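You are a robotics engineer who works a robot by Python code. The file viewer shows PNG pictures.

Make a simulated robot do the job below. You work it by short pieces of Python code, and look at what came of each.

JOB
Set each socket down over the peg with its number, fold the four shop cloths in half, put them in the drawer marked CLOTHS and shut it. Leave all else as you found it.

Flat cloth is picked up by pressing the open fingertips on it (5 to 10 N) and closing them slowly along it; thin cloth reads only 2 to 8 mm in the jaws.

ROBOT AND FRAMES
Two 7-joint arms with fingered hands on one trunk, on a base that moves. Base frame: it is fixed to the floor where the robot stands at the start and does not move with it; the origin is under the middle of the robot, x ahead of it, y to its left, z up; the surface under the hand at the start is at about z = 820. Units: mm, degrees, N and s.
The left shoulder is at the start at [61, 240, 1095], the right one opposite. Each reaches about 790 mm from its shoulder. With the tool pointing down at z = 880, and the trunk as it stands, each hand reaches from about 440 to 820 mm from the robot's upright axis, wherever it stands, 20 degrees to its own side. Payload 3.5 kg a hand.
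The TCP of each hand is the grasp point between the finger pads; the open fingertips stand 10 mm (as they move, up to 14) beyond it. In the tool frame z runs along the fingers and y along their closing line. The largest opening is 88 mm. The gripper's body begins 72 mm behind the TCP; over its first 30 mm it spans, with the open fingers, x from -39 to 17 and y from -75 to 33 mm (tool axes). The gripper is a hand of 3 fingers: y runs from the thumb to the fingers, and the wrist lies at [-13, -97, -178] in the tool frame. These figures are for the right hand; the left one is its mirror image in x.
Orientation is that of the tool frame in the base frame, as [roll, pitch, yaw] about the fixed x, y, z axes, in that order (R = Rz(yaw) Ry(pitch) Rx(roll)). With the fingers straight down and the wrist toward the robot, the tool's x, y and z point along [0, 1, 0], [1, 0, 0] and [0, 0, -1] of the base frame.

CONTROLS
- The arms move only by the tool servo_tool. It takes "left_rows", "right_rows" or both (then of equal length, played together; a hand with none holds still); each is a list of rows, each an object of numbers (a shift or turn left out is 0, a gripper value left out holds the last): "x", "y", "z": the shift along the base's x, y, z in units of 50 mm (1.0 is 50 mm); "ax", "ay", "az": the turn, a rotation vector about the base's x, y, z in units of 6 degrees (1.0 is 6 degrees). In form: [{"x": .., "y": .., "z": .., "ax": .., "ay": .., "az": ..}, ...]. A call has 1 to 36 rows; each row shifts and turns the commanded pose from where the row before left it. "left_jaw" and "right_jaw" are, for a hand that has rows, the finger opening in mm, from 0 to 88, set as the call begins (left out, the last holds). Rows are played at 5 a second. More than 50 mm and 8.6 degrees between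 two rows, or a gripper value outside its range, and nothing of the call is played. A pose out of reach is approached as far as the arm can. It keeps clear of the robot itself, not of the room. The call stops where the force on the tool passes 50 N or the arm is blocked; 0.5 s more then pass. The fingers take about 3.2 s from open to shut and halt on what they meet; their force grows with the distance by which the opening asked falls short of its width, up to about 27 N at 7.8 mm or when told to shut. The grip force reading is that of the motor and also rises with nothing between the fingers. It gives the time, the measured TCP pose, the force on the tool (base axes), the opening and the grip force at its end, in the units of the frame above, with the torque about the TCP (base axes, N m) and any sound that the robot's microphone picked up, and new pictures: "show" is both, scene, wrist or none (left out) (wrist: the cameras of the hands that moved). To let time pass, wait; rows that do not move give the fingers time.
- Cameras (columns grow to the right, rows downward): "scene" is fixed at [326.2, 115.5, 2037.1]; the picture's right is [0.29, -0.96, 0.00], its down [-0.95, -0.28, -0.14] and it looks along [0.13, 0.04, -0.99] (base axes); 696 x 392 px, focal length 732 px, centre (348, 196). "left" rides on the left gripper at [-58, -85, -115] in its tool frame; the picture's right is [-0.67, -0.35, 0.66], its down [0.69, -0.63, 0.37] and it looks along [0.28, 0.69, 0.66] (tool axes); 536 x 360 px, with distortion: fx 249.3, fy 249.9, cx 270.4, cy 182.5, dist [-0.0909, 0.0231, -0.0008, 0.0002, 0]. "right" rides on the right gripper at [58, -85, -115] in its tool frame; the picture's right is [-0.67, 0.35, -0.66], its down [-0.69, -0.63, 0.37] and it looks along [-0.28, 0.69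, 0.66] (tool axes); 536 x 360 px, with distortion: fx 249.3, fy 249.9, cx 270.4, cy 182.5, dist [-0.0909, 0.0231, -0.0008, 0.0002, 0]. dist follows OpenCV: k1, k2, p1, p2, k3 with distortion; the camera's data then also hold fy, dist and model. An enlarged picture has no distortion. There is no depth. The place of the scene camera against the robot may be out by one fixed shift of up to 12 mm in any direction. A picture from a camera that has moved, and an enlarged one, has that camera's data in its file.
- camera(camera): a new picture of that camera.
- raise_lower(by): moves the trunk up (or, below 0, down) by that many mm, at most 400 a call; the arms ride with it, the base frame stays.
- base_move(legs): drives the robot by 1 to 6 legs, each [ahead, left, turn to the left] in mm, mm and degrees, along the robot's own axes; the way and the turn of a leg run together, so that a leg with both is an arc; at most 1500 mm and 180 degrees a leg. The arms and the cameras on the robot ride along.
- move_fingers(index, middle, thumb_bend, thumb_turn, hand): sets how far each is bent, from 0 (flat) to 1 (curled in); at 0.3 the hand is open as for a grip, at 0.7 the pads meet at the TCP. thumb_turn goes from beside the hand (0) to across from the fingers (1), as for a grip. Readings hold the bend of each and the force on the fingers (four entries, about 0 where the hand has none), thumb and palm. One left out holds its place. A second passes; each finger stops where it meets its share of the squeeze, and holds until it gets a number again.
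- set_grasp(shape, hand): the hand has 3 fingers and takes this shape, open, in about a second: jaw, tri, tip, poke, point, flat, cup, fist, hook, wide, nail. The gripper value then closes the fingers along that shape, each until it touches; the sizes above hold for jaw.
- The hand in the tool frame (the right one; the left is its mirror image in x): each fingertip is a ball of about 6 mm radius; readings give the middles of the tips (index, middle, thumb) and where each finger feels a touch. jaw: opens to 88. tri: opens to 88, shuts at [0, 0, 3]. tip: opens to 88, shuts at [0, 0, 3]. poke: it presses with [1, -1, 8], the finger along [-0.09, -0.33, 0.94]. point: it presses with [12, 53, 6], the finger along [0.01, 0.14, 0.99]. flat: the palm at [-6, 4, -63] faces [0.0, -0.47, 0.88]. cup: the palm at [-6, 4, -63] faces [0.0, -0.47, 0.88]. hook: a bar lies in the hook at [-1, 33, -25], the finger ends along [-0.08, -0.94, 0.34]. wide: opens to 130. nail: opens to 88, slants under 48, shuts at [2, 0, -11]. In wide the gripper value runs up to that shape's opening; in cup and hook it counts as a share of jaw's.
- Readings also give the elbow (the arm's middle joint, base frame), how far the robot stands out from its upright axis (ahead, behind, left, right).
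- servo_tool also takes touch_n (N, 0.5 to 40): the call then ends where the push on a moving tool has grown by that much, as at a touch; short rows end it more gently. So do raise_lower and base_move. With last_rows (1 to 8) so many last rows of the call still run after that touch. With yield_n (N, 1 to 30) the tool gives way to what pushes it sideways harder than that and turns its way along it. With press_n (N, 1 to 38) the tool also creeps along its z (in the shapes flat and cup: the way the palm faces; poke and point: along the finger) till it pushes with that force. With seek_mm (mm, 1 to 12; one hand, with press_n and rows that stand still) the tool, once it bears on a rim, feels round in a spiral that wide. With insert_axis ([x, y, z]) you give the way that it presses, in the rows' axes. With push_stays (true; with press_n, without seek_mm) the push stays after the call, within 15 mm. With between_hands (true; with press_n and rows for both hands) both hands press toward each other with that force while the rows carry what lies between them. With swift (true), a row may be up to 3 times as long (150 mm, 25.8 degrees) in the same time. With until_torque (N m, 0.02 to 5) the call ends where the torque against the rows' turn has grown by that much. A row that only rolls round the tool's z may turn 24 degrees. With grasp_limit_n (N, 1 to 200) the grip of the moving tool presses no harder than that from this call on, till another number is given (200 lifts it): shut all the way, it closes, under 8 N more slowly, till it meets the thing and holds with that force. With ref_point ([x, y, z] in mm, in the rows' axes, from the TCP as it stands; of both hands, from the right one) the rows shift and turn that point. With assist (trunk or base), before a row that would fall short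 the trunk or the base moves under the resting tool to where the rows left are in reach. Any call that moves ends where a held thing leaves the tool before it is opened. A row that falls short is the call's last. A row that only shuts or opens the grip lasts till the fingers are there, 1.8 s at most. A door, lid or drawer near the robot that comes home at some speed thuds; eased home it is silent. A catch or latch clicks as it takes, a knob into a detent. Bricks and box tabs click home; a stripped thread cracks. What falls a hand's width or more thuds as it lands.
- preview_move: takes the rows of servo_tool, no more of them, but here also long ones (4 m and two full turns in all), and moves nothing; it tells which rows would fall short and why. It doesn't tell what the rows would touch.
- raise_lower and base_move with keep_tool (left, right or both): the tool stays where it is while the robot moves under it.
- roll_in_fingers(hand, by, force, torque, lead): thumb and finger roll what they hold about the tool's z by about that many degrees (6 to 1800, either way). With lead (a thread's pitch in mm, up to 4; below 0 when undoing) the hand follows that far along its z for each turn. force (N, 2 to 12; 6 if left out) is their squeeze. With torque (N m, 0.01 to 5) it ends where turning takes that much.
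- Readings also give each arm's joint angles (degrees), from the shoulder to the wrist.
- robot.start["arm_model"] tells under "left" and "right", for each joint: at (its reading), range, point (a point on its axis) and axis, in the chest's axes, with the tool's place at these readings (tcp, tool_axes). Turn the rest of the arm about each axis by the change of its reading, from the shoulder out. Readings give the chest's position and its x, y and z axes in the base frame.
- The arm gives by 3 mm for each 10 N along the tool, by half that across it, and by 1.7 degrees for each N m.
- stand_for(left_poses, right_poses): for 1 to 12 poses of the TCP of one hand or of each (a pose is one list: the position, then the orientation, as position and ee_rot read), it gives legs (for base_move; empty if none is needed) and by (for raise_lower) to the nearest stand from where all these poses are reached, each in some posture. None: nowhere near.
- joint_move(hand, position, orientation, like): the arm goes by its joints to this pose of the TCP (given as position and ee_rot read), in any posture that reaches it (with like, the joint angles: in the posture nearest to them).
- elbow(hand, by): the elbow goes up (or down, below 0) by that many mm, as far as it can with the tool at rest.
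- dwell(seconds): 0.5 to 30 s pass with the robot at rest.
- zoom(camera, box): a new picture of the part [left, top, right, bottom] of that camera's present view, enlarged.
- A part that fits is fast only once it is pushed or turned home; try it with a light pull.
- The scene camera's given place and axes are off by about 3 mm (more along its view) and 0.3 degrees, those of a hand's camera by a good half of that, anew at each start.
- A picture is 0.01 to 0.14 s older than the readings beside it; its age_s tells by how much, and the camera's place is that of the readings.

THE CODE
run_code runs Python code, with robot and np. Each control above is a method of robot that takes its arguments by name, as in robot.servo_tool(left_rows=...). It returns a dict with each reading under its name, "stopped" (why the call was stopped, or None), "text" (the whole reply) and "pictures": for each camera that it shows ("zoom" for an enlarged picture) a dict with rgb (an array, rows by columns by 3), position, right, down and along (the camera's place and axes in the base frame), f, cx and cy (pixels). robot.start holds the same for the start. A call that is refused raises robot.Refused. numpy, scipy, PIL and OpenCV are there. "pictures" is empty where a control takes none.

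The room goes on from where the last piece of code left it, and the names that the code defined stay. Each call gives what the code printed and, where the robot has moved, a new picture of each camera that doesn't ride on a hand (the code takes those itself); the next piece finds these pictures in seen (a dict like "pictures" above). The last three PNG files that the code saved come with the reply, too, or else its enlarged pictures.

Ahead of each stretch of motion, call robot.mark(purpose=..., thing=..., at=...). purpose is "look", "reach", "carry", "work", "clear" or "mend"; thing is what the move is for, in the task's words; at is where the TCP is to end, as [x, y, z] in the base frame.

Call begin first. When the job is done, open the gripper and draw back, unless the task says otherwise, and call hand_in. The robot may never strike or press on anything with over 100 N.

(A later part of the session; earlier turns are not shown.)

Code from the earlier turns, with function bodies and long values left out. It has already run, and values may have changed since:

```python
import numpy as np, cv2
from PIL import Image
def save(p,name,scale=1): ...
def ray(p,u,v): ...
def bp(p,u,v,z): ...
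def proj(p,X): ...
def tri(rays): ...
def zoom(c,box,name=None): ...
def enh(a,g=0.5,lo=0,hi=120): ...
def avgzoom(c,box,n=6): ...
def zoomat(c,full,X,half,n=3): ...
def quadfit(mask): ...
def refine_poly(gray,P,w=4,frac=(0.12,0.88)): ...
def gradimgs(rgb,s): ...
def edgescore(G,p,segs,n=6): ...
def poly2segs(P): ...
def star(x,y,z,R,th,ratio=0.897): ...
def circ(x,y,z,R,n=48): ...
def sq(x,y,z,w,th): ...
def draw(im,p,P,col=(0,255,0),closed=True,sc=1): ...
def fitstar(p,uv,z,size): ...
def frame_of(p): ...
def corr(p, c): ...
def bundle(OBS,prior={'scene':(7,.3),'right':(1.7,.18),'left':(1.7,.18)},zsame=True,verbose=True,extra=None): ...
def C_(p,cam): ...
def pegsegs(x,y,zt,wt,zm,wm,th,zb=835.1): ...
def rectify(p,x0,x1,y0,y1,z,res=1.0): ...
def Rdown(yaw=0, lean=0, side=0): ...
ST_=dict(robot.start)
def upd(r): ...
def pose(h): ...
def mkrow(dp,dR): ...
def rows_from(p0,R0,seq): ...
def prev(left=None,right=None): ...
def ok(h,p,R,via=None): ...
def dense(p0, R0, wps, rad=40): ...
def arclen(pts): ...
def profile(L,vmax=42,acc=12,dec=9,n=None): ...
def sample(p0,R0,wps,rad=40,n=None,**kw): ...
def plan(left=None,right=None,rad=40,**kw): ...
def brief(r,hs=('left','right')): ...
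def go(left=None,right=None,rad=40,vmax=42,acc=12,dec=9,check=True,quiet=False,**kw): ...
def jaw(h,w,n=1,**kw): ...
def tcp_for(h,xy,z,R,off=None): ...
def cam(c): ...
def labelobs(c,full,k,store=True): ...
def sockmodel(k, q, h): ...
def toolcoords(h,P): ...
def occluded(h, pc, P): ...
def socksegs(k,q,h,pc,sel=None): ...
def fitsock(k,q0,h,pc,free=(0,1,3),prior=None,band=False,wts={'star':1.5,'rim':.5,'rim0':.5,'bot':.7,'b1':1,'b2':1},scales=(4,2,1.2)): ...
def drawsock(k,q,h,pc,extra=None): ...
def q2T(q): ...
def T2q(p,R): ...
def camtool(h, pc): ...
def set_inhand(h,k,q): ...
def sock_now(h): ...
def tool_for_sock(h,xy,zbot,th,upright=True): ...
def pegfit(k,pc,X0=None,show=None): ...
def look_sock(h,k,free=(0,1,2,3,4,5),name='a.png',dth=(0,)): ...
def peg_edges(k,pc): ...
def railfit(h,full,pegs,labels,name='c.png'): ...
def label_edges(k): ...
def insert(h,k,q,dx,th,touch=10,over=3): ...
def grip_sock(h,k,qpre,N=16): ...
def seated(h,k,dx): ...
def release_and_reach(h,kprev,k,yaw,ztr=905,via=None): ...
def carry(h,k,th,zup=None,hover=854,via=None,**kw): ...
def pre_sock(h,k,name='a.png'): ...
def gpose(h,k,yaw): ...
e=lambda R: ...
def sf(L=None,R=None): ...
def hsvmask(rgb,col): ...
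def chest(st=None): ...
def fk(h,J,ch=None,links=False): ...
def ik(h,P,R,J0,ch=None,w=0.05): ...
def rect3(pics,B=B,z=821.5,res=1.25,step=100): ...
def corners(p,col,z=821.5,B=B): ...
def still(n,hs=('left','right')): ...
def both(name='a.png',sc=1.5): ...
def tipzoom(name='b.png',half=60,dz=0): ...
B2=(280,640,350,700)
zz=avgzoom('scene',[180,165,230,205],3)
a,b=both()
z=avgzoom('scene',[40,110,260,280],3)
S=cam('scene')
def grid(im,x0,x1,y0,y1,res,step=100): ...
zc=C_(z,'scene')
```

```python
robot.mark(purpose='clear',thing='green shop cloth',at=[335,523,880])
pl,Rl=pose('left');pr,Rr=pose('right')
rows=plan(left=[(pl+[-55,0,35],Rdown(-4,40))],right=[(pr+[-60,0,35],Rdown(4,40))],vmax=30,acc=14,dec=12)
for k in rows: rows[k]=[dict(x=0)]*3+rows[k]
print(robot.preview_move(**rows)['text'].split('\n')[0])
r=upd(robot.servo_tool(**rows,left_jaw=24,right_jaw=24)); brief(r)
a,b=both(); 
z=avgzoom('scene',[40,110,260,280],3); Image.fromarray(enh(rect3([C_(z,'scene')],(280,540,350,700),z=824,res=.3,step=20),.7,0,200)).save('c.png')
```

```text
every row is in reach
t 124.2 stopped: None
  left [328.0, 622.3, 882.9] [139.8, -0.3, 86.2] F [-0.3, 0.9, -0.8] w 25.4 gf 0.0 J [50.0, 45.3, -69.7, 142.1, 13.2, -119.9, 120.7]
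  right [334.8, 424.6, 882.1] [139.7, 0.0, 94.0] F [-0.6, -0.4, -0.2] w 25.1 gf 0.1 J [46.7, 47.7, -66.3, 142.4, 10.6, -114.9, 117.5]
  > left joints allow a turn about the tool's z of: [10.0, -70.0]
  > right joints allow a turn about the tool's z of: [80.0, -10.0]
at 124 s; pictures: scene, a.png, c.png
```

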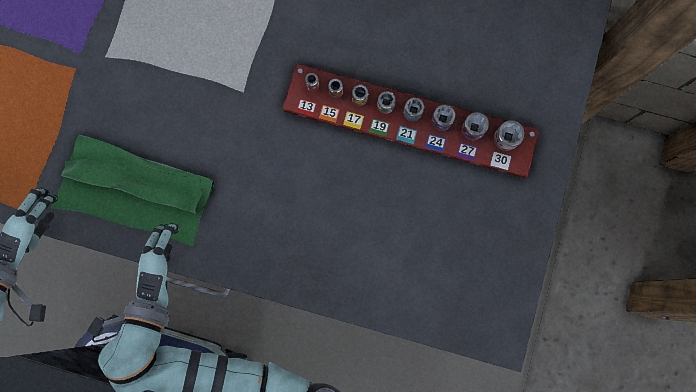

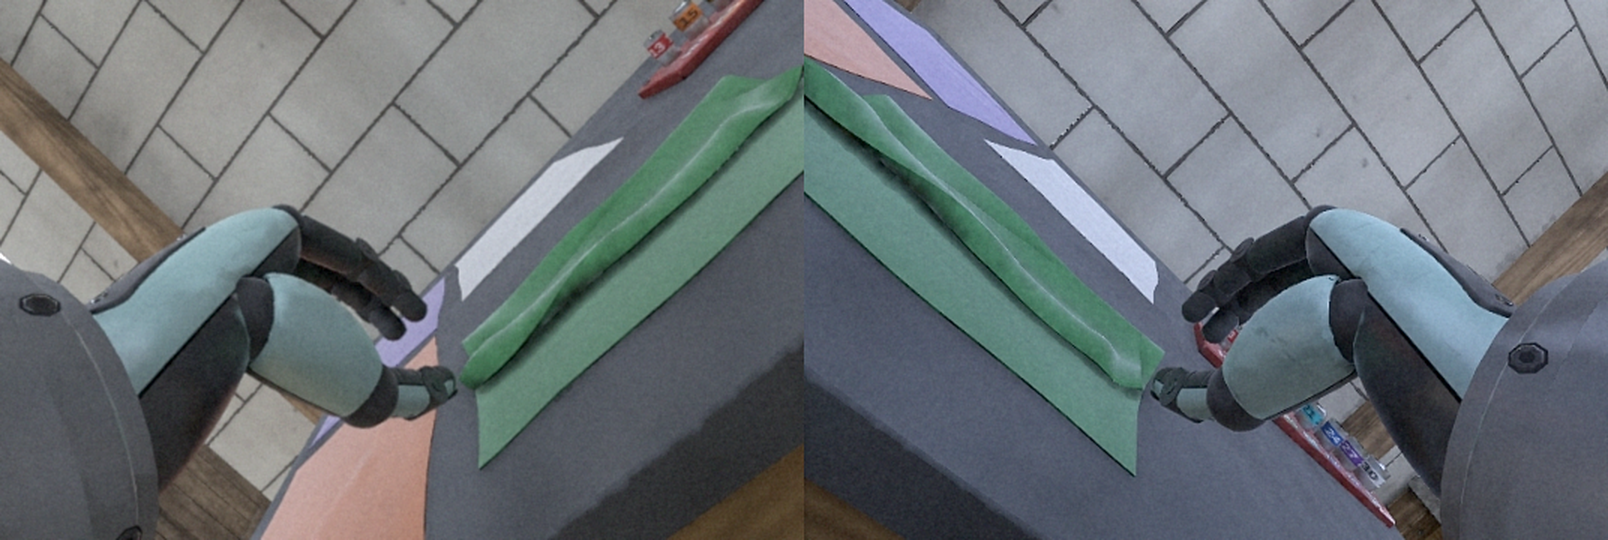

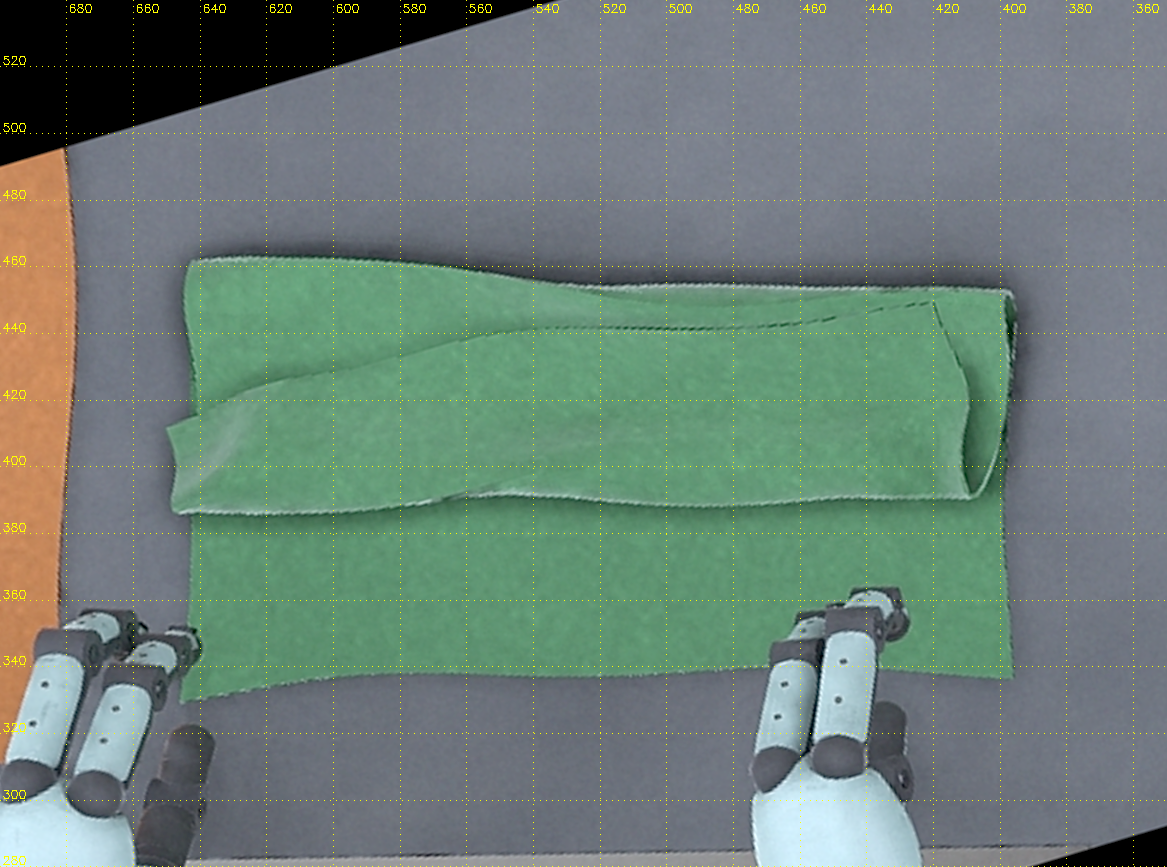

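```python
za=zoomat('right',b,[420,420,830],55,3); zb=zoomat('left',a,[400,630,830],55,3)
Image.fromarray(np.hstack([enh(zb['rgb'][:356],.8,0,200),enh(za['rgb'][:356],.8,0,200)])).resize((1608,534),Image.LANCZOS).save('a.png')
zs=avgzoom('scene',[180,165,230,215],3); Image.fromarray(enh(zs['rgb'],.7,0,180)).resize((1392,784),Image.LANCZOS).save('b.png')
zac=C_(za,'right'); zbc=C_(zb,'left'); zsc=C_(z,'scene')
# trace the scene ray of the hem's corners in the hand cameras
ims=[]
for pc,XY in((zbc,(411,650)),(zac,(449.5,420.5))):
    o=zsc['position']; d=np.array([*XY,824.])-o; im=cv2.resize(enh(pc['rgb'][:356],.8,0,200),None,fx=1.5,fy=1.5)
    for zz in(820,825,830,835,840,845):
        X=o+d*(zz-o[2])/d[2]; u,v=proj(pc,X)[0]*1.5; cv2.circle(im,(int(u),int(v)),2,(255,0,0),-1); cv2.putText(im,str(zz),(int(u)+3,int(v)-3),0,.35,(255,255,0),1)
    ims.append(im)
Image.fromarray(np.hstack(ims)).save('a.png')
```

```text
at 124 s; pictures: b.png, a.png
```

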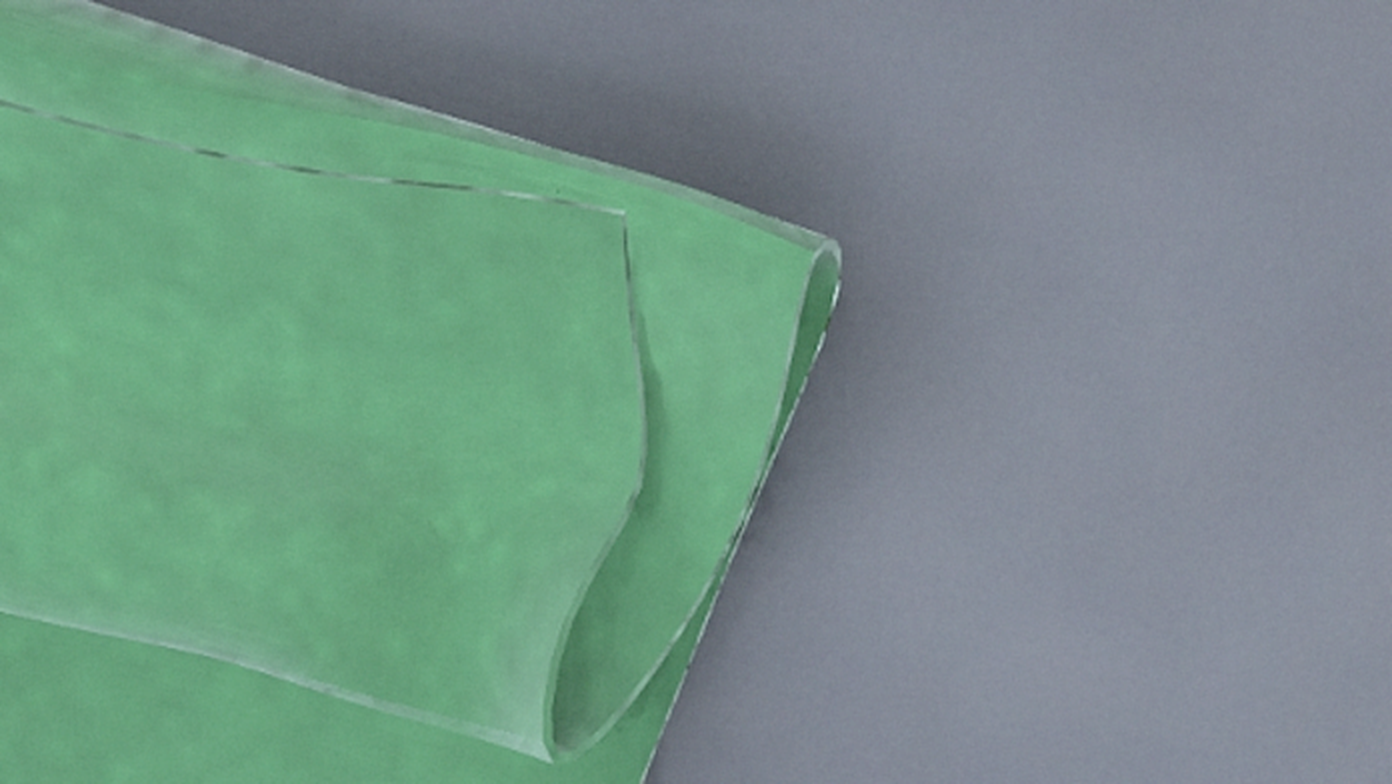

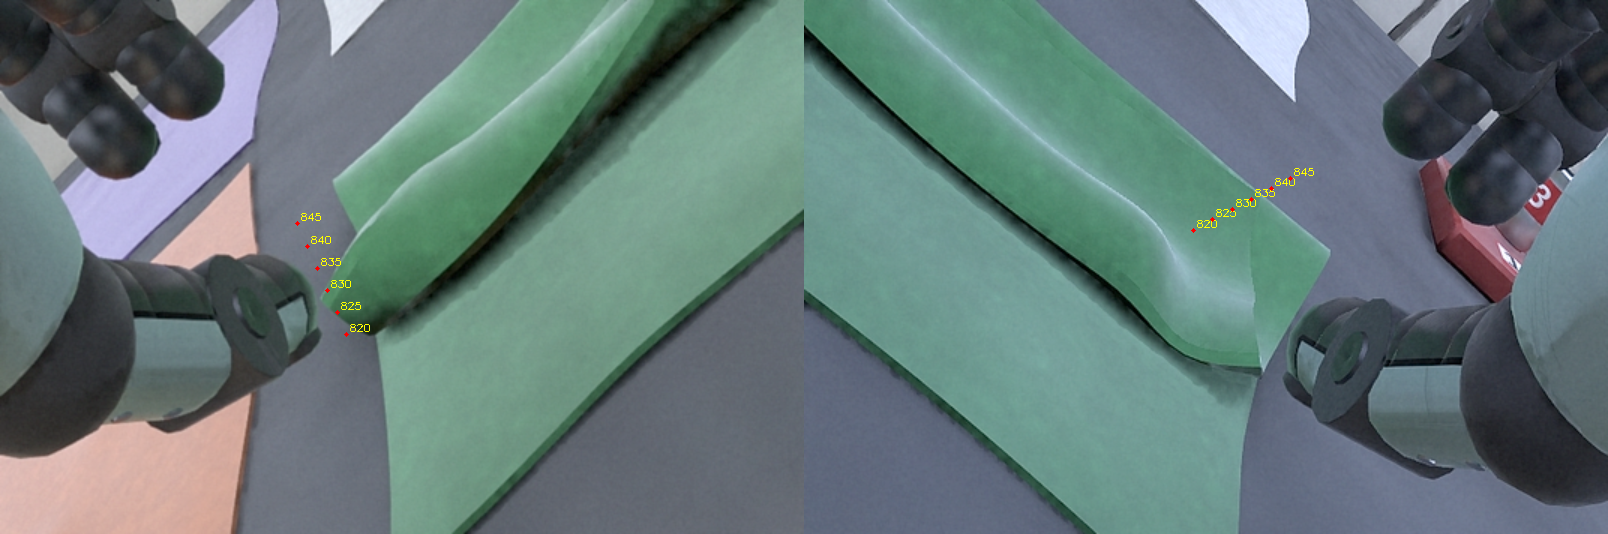

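```python
def tip_pose(h,x,y,zb,R,w):
    off=np.array([2 if h=='left' else -2,w/2+6,3.]); return np.array([x,y,zb+6])-R.apply(off),R
RL=Rdown(-8,-8);RR=Rdown(8,-8); W=70
Lp=lambda x,z:tip_pose('left',x,608,z,RL,W); Rp=lambda x,z:tip_pose('right',x,437,z,RR,W)
robot.mark(purpose='mend',thing='green shop cloth, doubled flap',at=Lp(345,828)[0].tolist())
print(prev(left=[Lp(432,875),Lp(428,833),Lp(345,827.5)],right=[Rp(446,875),Rp(442,832),Rp(340,826)]).split('\n')[0])
r=go(left=[Lp(434,878),Lp(430,838)],right=[Rp(447,878),Rp(444,838)],left_jaw=W,right_jaw=W,rad=25,dec=7)
r=go(left=[Lp(426,831)+(6,),Lp(405,828)+(10,),Lp(385,827.5)],right=[Rp(440,831)+(6,),Rp(415,827)+(10,),Rp(388,826)],vmax=8,acc=5,dec=5)
a,b=both(); 
def top(box,B,name='c.png',z=824,res=.3):
    zz=avgzoom('scene',box,3); Image.fromarray(enh(rect3([C_(zz,'scene')],B,z=z,res=res,step=20),.7,0,200)).save(name); return zz
z=top([30,110,260,280],(280,540,350,700))
```

```text
every row is in reach
t 127.0 stopped: None
  left [390.1, 611.5, 851.7] [-172.0, 0.0, 81.9] F [-0.4, 0.6, 1.3] w 68.6 gf 0.1 J [63.9, 40.3, -47.6, 113.2, 80.6, -115.4, 99.6]
  right [404.2, 433.4, 852.9] [-171.7, 0.2, 97.8] F [-0.6, 0.1, 0.8] w 68.0 gf 0.0 J [63.3, 41.7, -45.7, 111.3, 80.8, -114.2, 96.4]
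  > left joints allow a turn about the tool's z of: [140.0, -50.0]
  > right joints allow a turn about the tool's z of: [50.0, -140.0]
t 129.1 stopped: None
  left [344.9, 611.6, 842.9] [-172.1, 0.0, 81.9] F [0.6, -1.9, 0.9] w 68.6 gf 0.0 J [61.6, 42.3, -50.6, 122.7, 81.4, -119.4, 108.7]
  right [347.5, 433.3, 840.8] [-172.1, 0.1, 98.3] F [-1.4, -0.3, 0.8] w 68.0 gf 0.1 J [59.5, 44.6, -48.9, 123.7, 80.8, -118.3, 106.6]
  > left joints allow a turn about the tool's z of: [150.0, -40.0]
  > right joints allow a turn about the tool's z of: [40.0, -150.0]
at 129 s; pictures: scene, a.png, c.png
```

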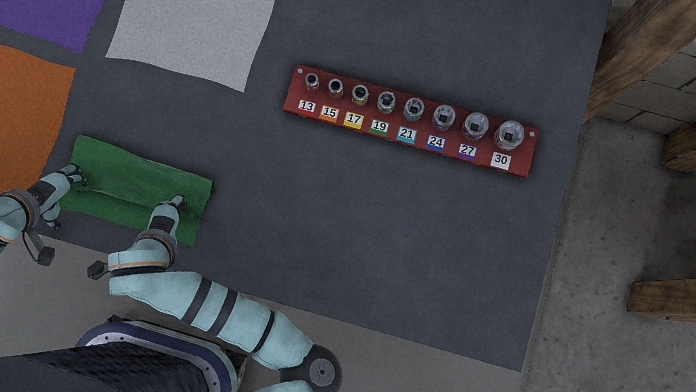

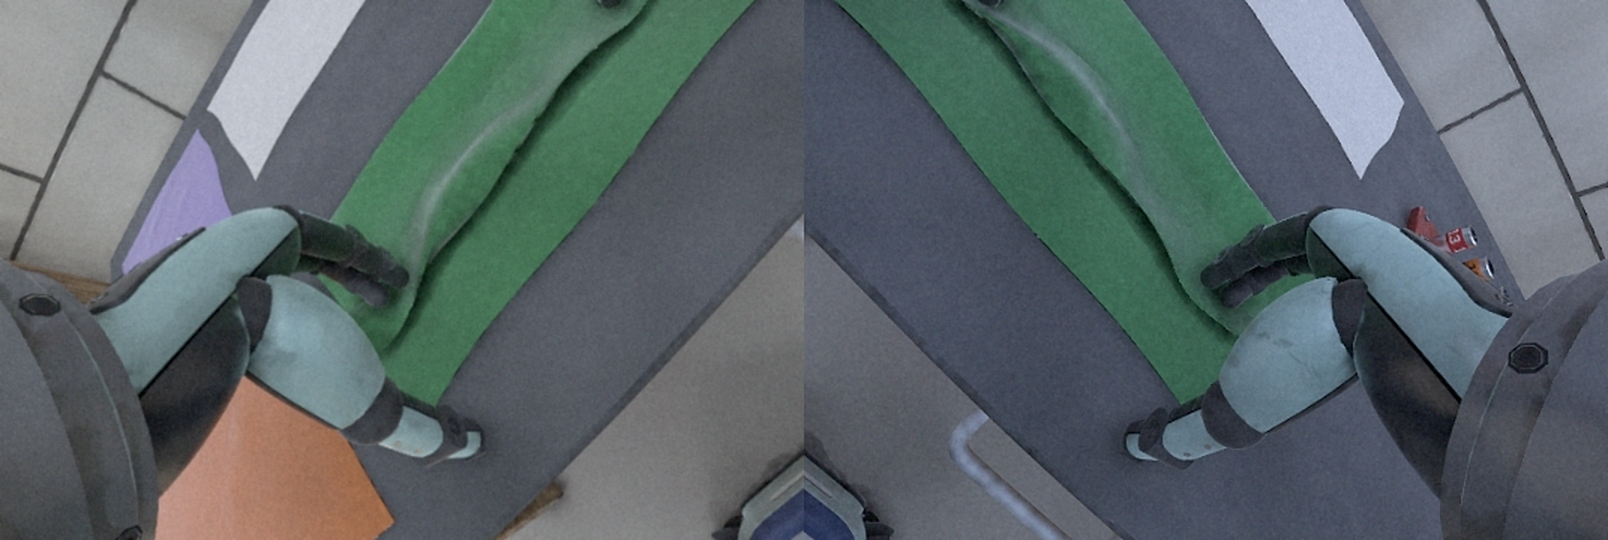

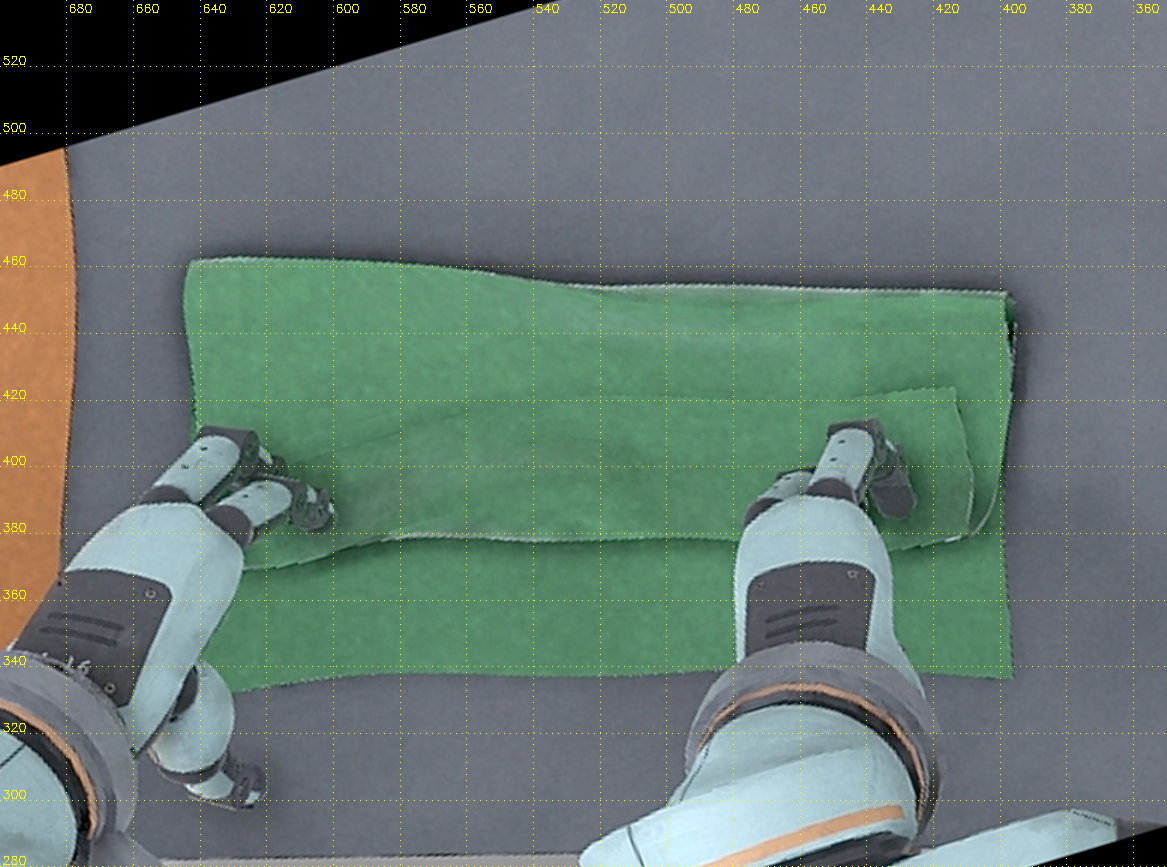

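```python
r=go(left=[Lp(378,826.3)+(4,),Lp(350,826)],right=[Rp(381,824.8)+(4,),Rp(355,824.5)],vmax=8,acc=5,dec=5)
a,b=both(); z=top([30,110,260,280],(280,540,350,700))
```

```text
t 130.6 stopped: None
  left [310.4, 611.7, 840.3] [-172.1, 0.0, 81.9] F [-0.6, 1.1, 0.2] w 68.6 gf 0.0 J [60.5, 43.2, -52.7, 129.7, 83.1, -124.2, 116.6]
  right [315.5, 433.7, 838.7] [-172.0, -0.4, 97.7] F [-0.5, 0.2, 1.3] w 68.0 gf 0.0 J [58.7, 45.9, -51.1, 130.2, 82.1, -121.6, 114.1]
  > left joints allow a turn about the tool's z of: [150.0, -30.0]
  > right joints allow a turn about the tool's z of: [30.0, -150.0]
at 131 s; pictures: scene, a.png, c.png
```

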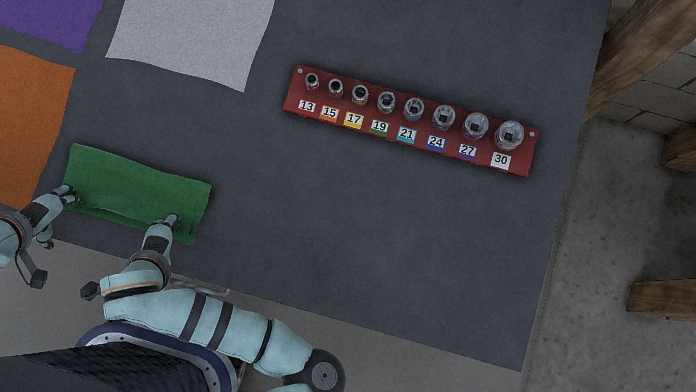

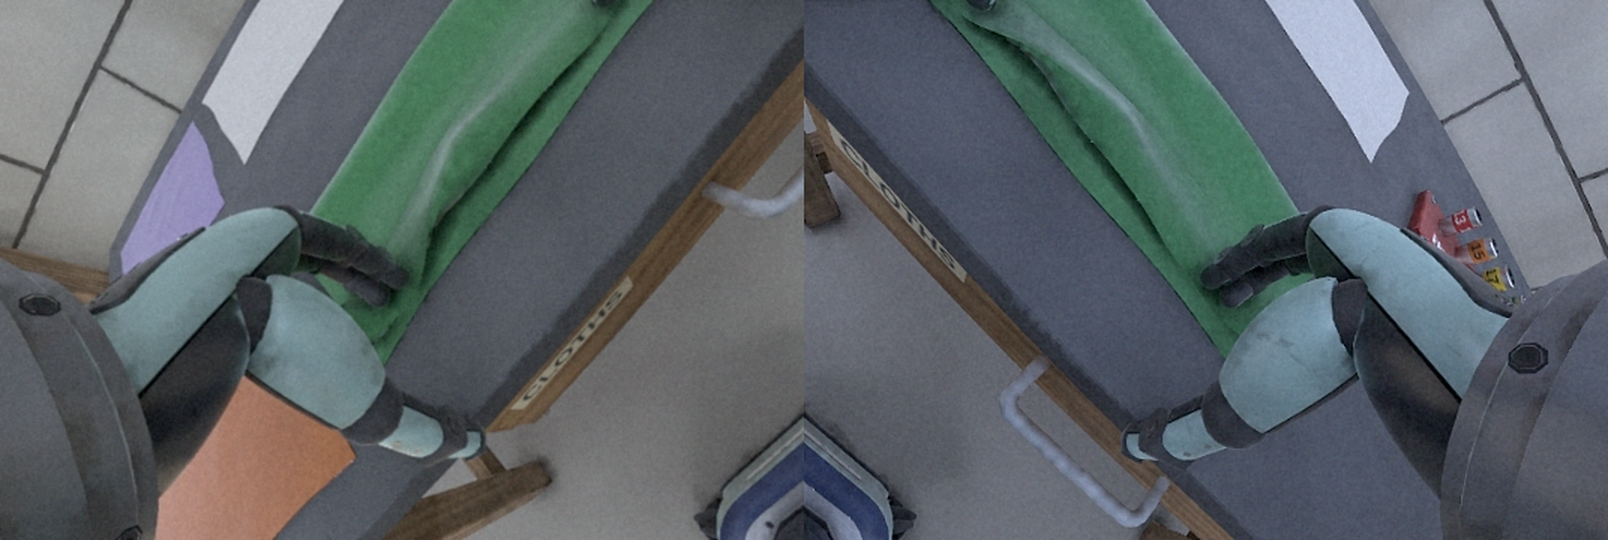

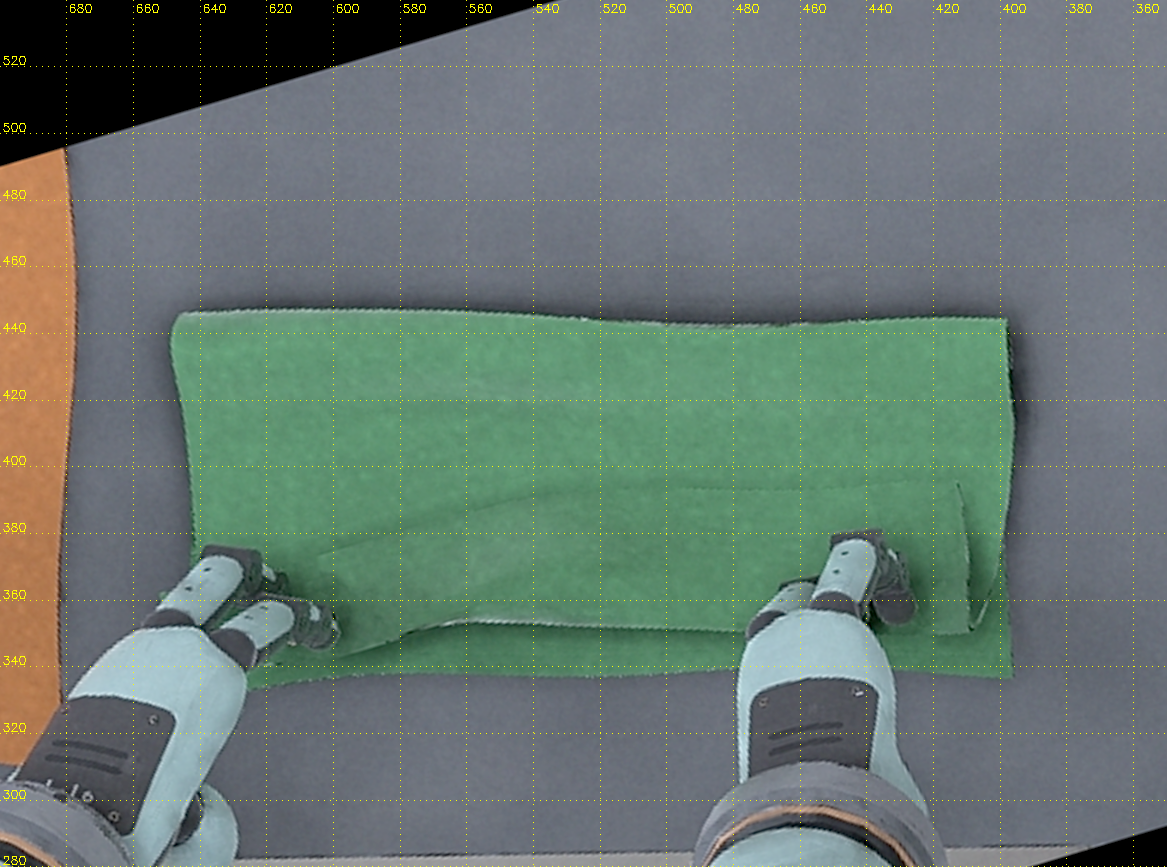

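```python
RL=Rdown(-4);RR=Rdown(4)
pL=np.array([376,605,835.5]);pR=np.array([396,432,834.])
robot.mark(purpose='mend',thing='green shop cloth, doubled flap',at=pR.tolist())
pl,Rl=pose('left');pr,Rr=pose('right')
r=go(left=[(pl+[0,0,28],Rl),(pL+[0,0,32],RL),(pL+[0,0,16],RL)],right=[(pr+[0,0,28],Rr),(pR+[0,0,34],RR),(pR+[0,0,17],RR)],left_jaw=10,right_jaw=10,rad=18,vmax=13,acc=6,dec=6)
a,b=both(); z=top([30,110,260,280],(280,540,350,700)); print(r['left_fingertips'],r['right_fingertips'])
```

```text
t 133.1 stopped: None
  left [375.5, 604.8, 851.6] [-179.5, 0.0, 85.9] F [1.2, -1.1, 2.5] w 8.9 gf 0.2 J [62.0, 40.0, -50.6, 120.7, 72.4, -119.1, 110.4]
  right [395.5, 431.2, 850.9] [-179.9, 0.3, 94.1] F [-1.3, -0.6, 1.5] w 9.9 gf 0.0 J [60.2, 43.1, -47.7, 119.0, 70.6, -114.4, 104.0]
  > left joints allow a turn about the tool's z of: [170.0, -30.0]
  > right joints allow a turn about the tool's z of: [40.0, -160.0]
[[-4.4, 11.7, 3.5], [9.1, 11.2, 2.6], [0.2, -12.2, 2.8]] [[4.3, 11.1, 2.6], [-8.5, 10.7, 2.6], [-0.1, -10.4, 1.6]]
at 133 s; pictures: scene, a.png, c.png
```

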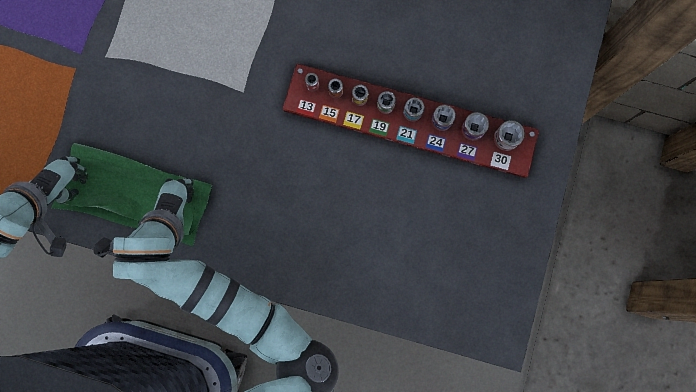

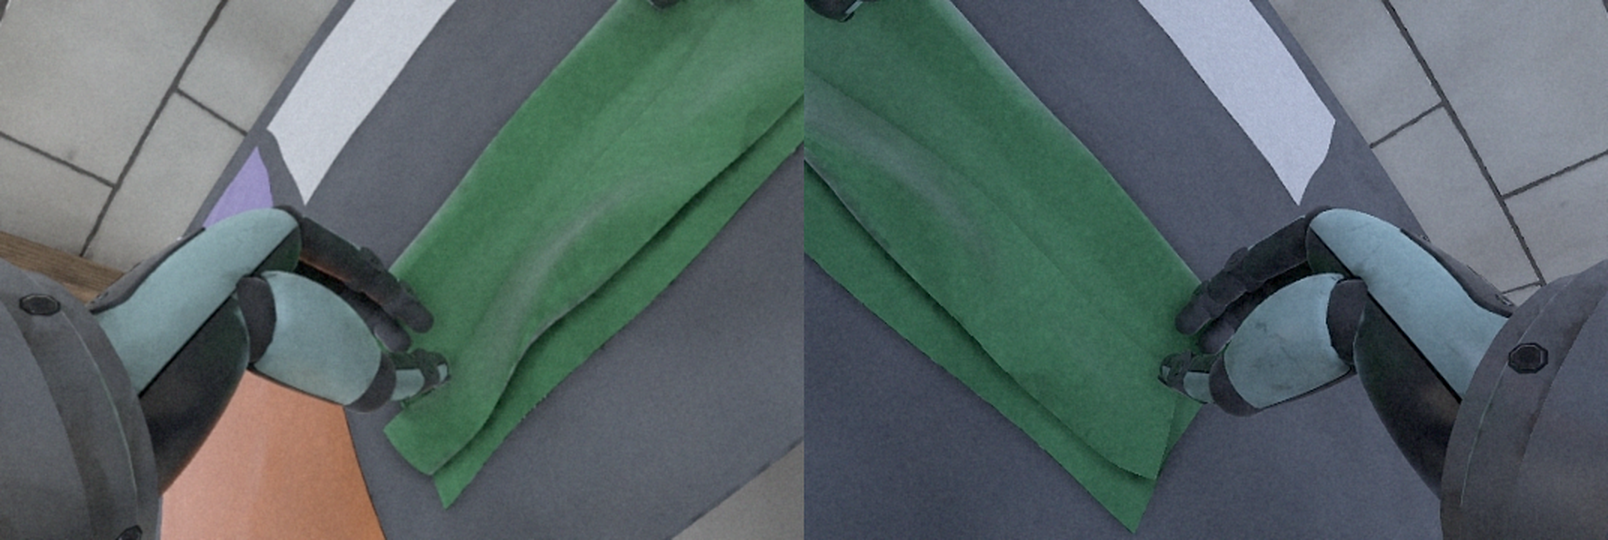

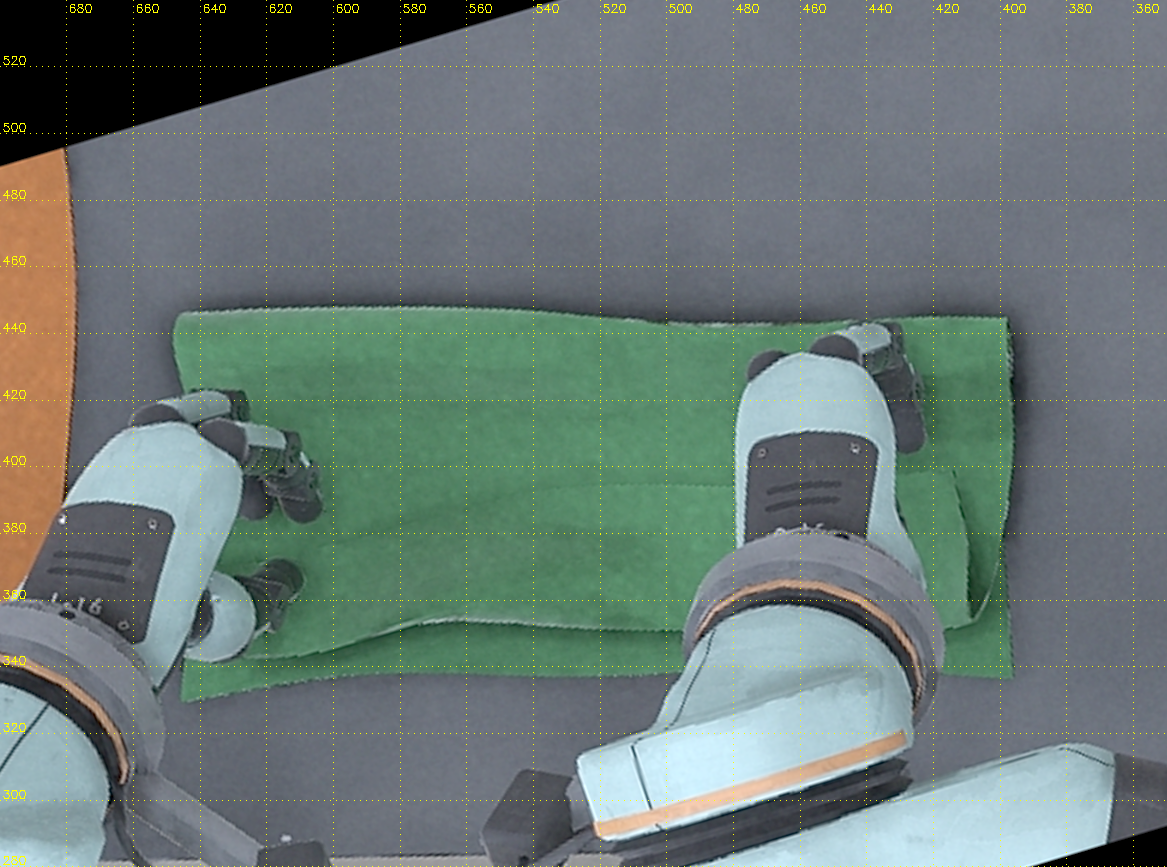

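```python
r=go(left=[((379,605,835),RL)],right=[((399,431.5,833.5),RR)],vmax=8,acc=5,dec=4,quiet=True)
r=upd(robot.servo_tool(**still(4),press_n=4.5)); brief(r)
r=upd(robot.servo_tool(**still(7),press_n=4.5,left_jaw=52,right_jaw=52)); brief(r)
a,b=both(); z=top([30,110,260,280],(280,540,350,700)); print(r['left_fingertips'],r['right_fingertips'])
```

```text
t 135.4 stopped: None
  left [378.8, 605.4, 833.4] [-180.0, -0.1, 86.4] F [-0.2, -0.7, 3.1] w 9.2 gf 0.2 J [60.1, 39.4, -51.8, 119.2, 67.6, -116.0, 108.5]
  right [399.1, 431.8, 832.1] [-179.9, 0.2, 94.1] F [-1.0, 0.1, 3.7] w 10.2 gf 0.0 J [58.3, 42.2, -48.7, 117.0, 66.3, -110.8, 101.5]
  > left joints allow a turn about the tool's z of: [190.0, -30.0]
  > right joints allow a turn about the tool's z of: [40.0, -180.0]
t 138.3 stopped: None
  left [379.3, 605.0, 832.5] [180.0, -0.1, 86.3] F [0.5, -0.5, 5.8] w 21.4 gf 1.1 J [60.0, 39.3, -51.9, 119.0, 67.4, -115.8, 108.3]
  right [399.6, 431.7, 831.6] [-179.9, 0.2, 94.1] F [-0.1, 0.2, 4.3] w 19.1 gf 0.4 J [58.3, 42.2, -48.7, 116.8, 66.1, -110.6, 101.4]
  > left joints allow a turn about the tool's z of: [310.0, -30.0]
  > right joints allow a turn about the tool's z of: [40.0, -180.0]
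[[-4.7, 11.7, 3.1], [8.0, 14.4, 2.5], [0.1, -22.8, 3.3]] [[5.1, 12.1, 3.2], [-8.8, 12.7, 3.3], [0.8, -17.1, 1.7]]
at 138 s; pictures: scene, a.png, c.png
```

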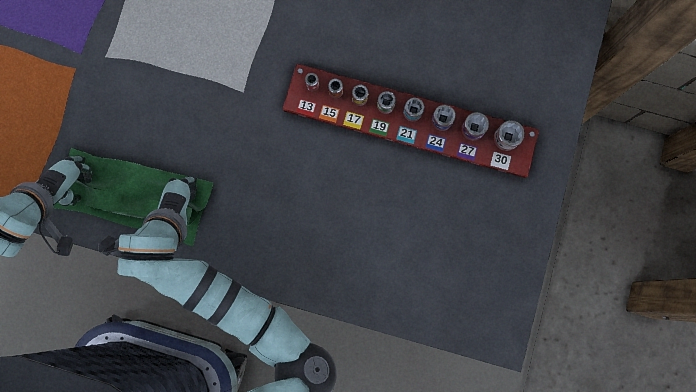

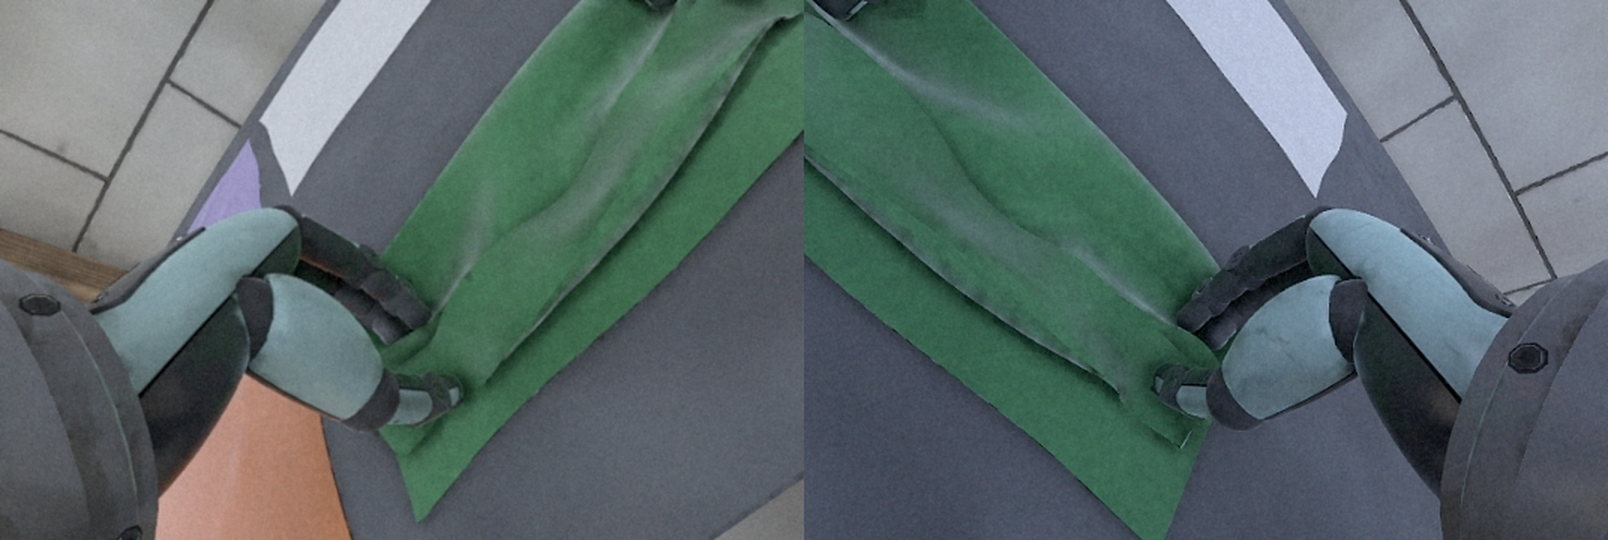

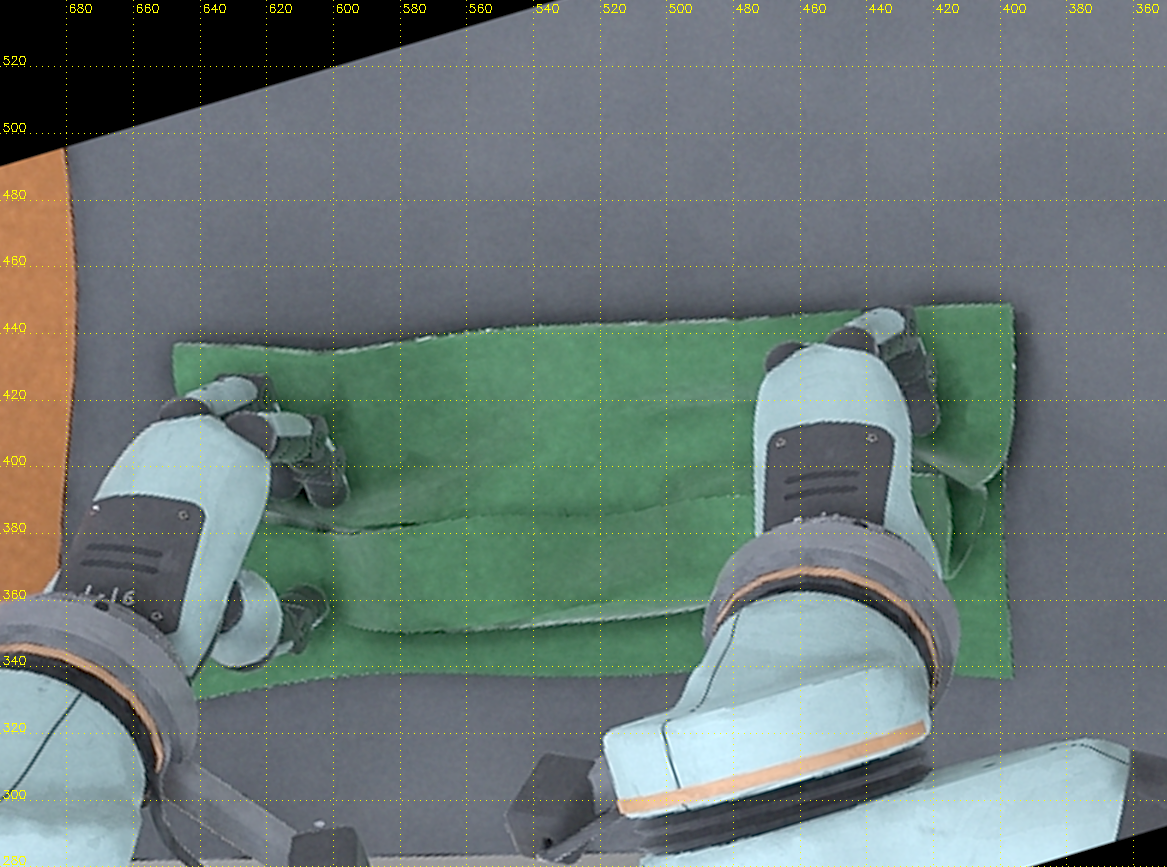

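```python
rows={h+'_rows':[dict(z=1.5/50),dict(z=1.5/50)]+[dict(x=0)]*9 for h in('left','right')}
r=upd(robot.servo_tool(**rows,left_jaw=80,right_jaw=80)); brief(r)
a,b=both(); z=top([30,110,260,280],(280,540,350,700)); print(r['left_fingertips'],r['right_fingertips'])
```

```text
t 140.7 stopped: None
  left [379.5, 605.1, 834.5] [-180.0, -0.1, 86.4] F [-1.8, -0.3, 1.4] w 79.9 gf 0.1 J [60.3, 39.4, -51.7, 119.2, 67.9, -116.3, 108.6]
  right [399.2, 431.9, 833.7] [-179.9, 0.2, 94.1] F [-0.8, 0.8, 0.5] w 79.9 gf 0.1 J [58.5, 42.3, -48.6, 117.1, 66.6, -111.2, 101.7]
  > left joints allow a turn about the tool's z of: [180.0, -30.0]
  > right joints allow a turn about the tool's z of: [40.0, -180.0]
[[-5.5, 44.8, 4.2], [8.6, 45.6, 2.8], [0.1, -47.0, 2.6]] [[5.6, 46.0, 2.4], [-8.6, 46.6, 3.1], [0.0, -47.1, 1.6]]
at 141 s; pictures: scene, a.png, c.png
```

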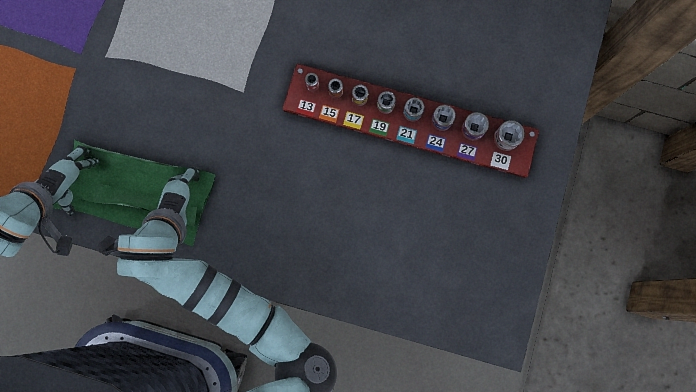

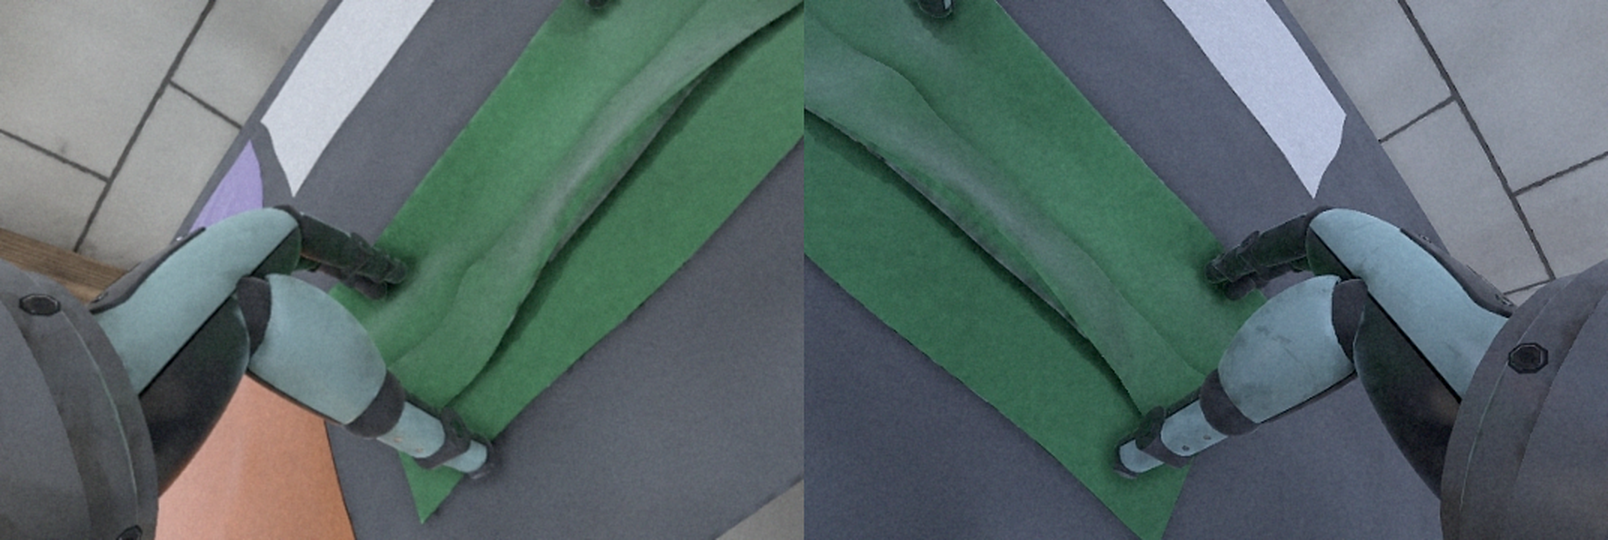

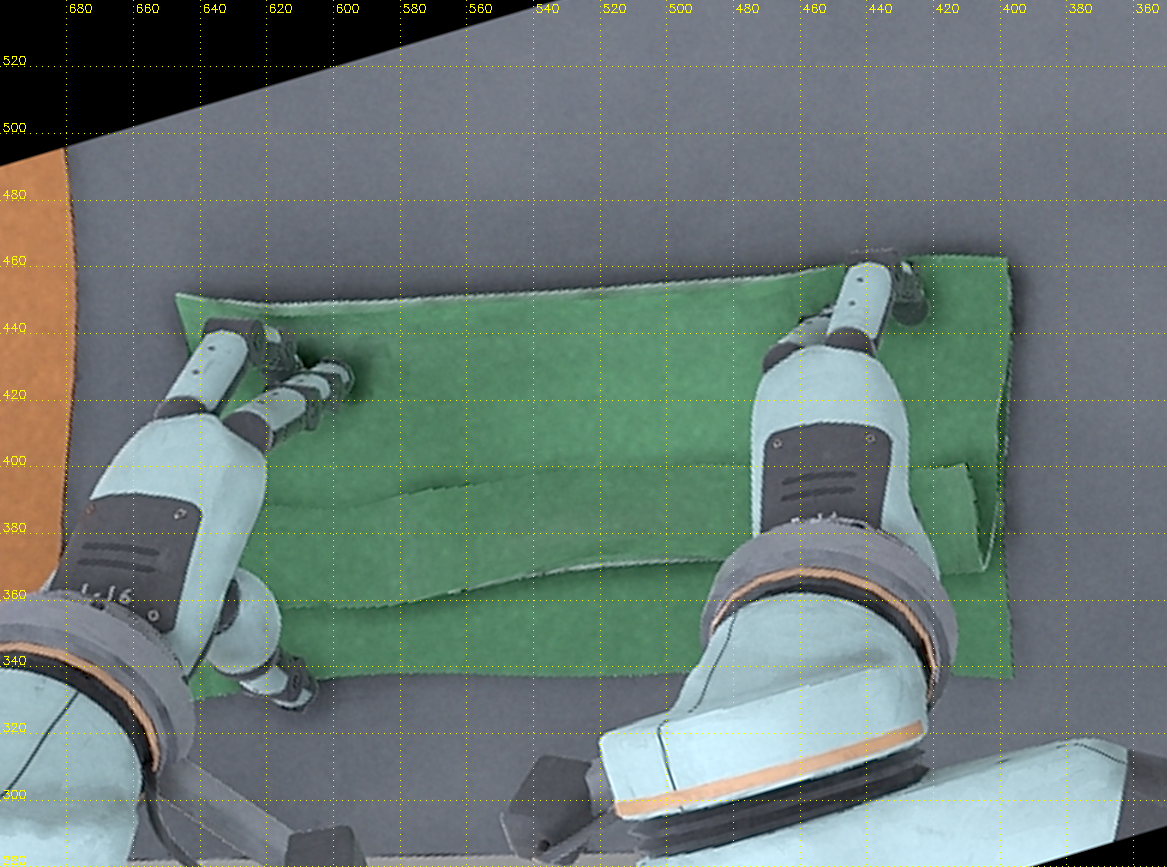

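```python
bx,by=ST_['robot x, y, heading'][:2]
def short(t): return [l[:150] for l in t.split('\n') if 'fingertips' not in l]
for xa,xb in((560,325),(590,355),(620,385),(650,415)):
  for yw in(90,80):
        f=lambda s,x,z:((bx+x,by+s*100,z),Rdown(-s*yw))
        L=[((380,605,880),Rdown(0)),f(1,500,960),f(1,xa,900),f(1,xa,830),f(1,(xa+xb)/2,950),f(1,xb,838)]
        R=[((400,432,880),Rdown(0)),f(-1,500,960),f(-1,xa,900),f(-1,xa,830),f(-1,(xa+xb)/2,950),f(-1,xb,838)]
        print(xa,xb,yw,short(prev(left=L,right=R)))
```

```text
560 325 90 ['every row is in reach']
560 325 80 ['every row is in reach']
590 355 90 ['every row is in reach']
590 355 80 ['every row is in reach']
620 385 90 ['every row is in reach']
620 385 80 ['every row is in reach']
650 415 90 ['every row is in reach']
650 415 80 ['every row is in reach']
at 141 s; pictures: scene
```

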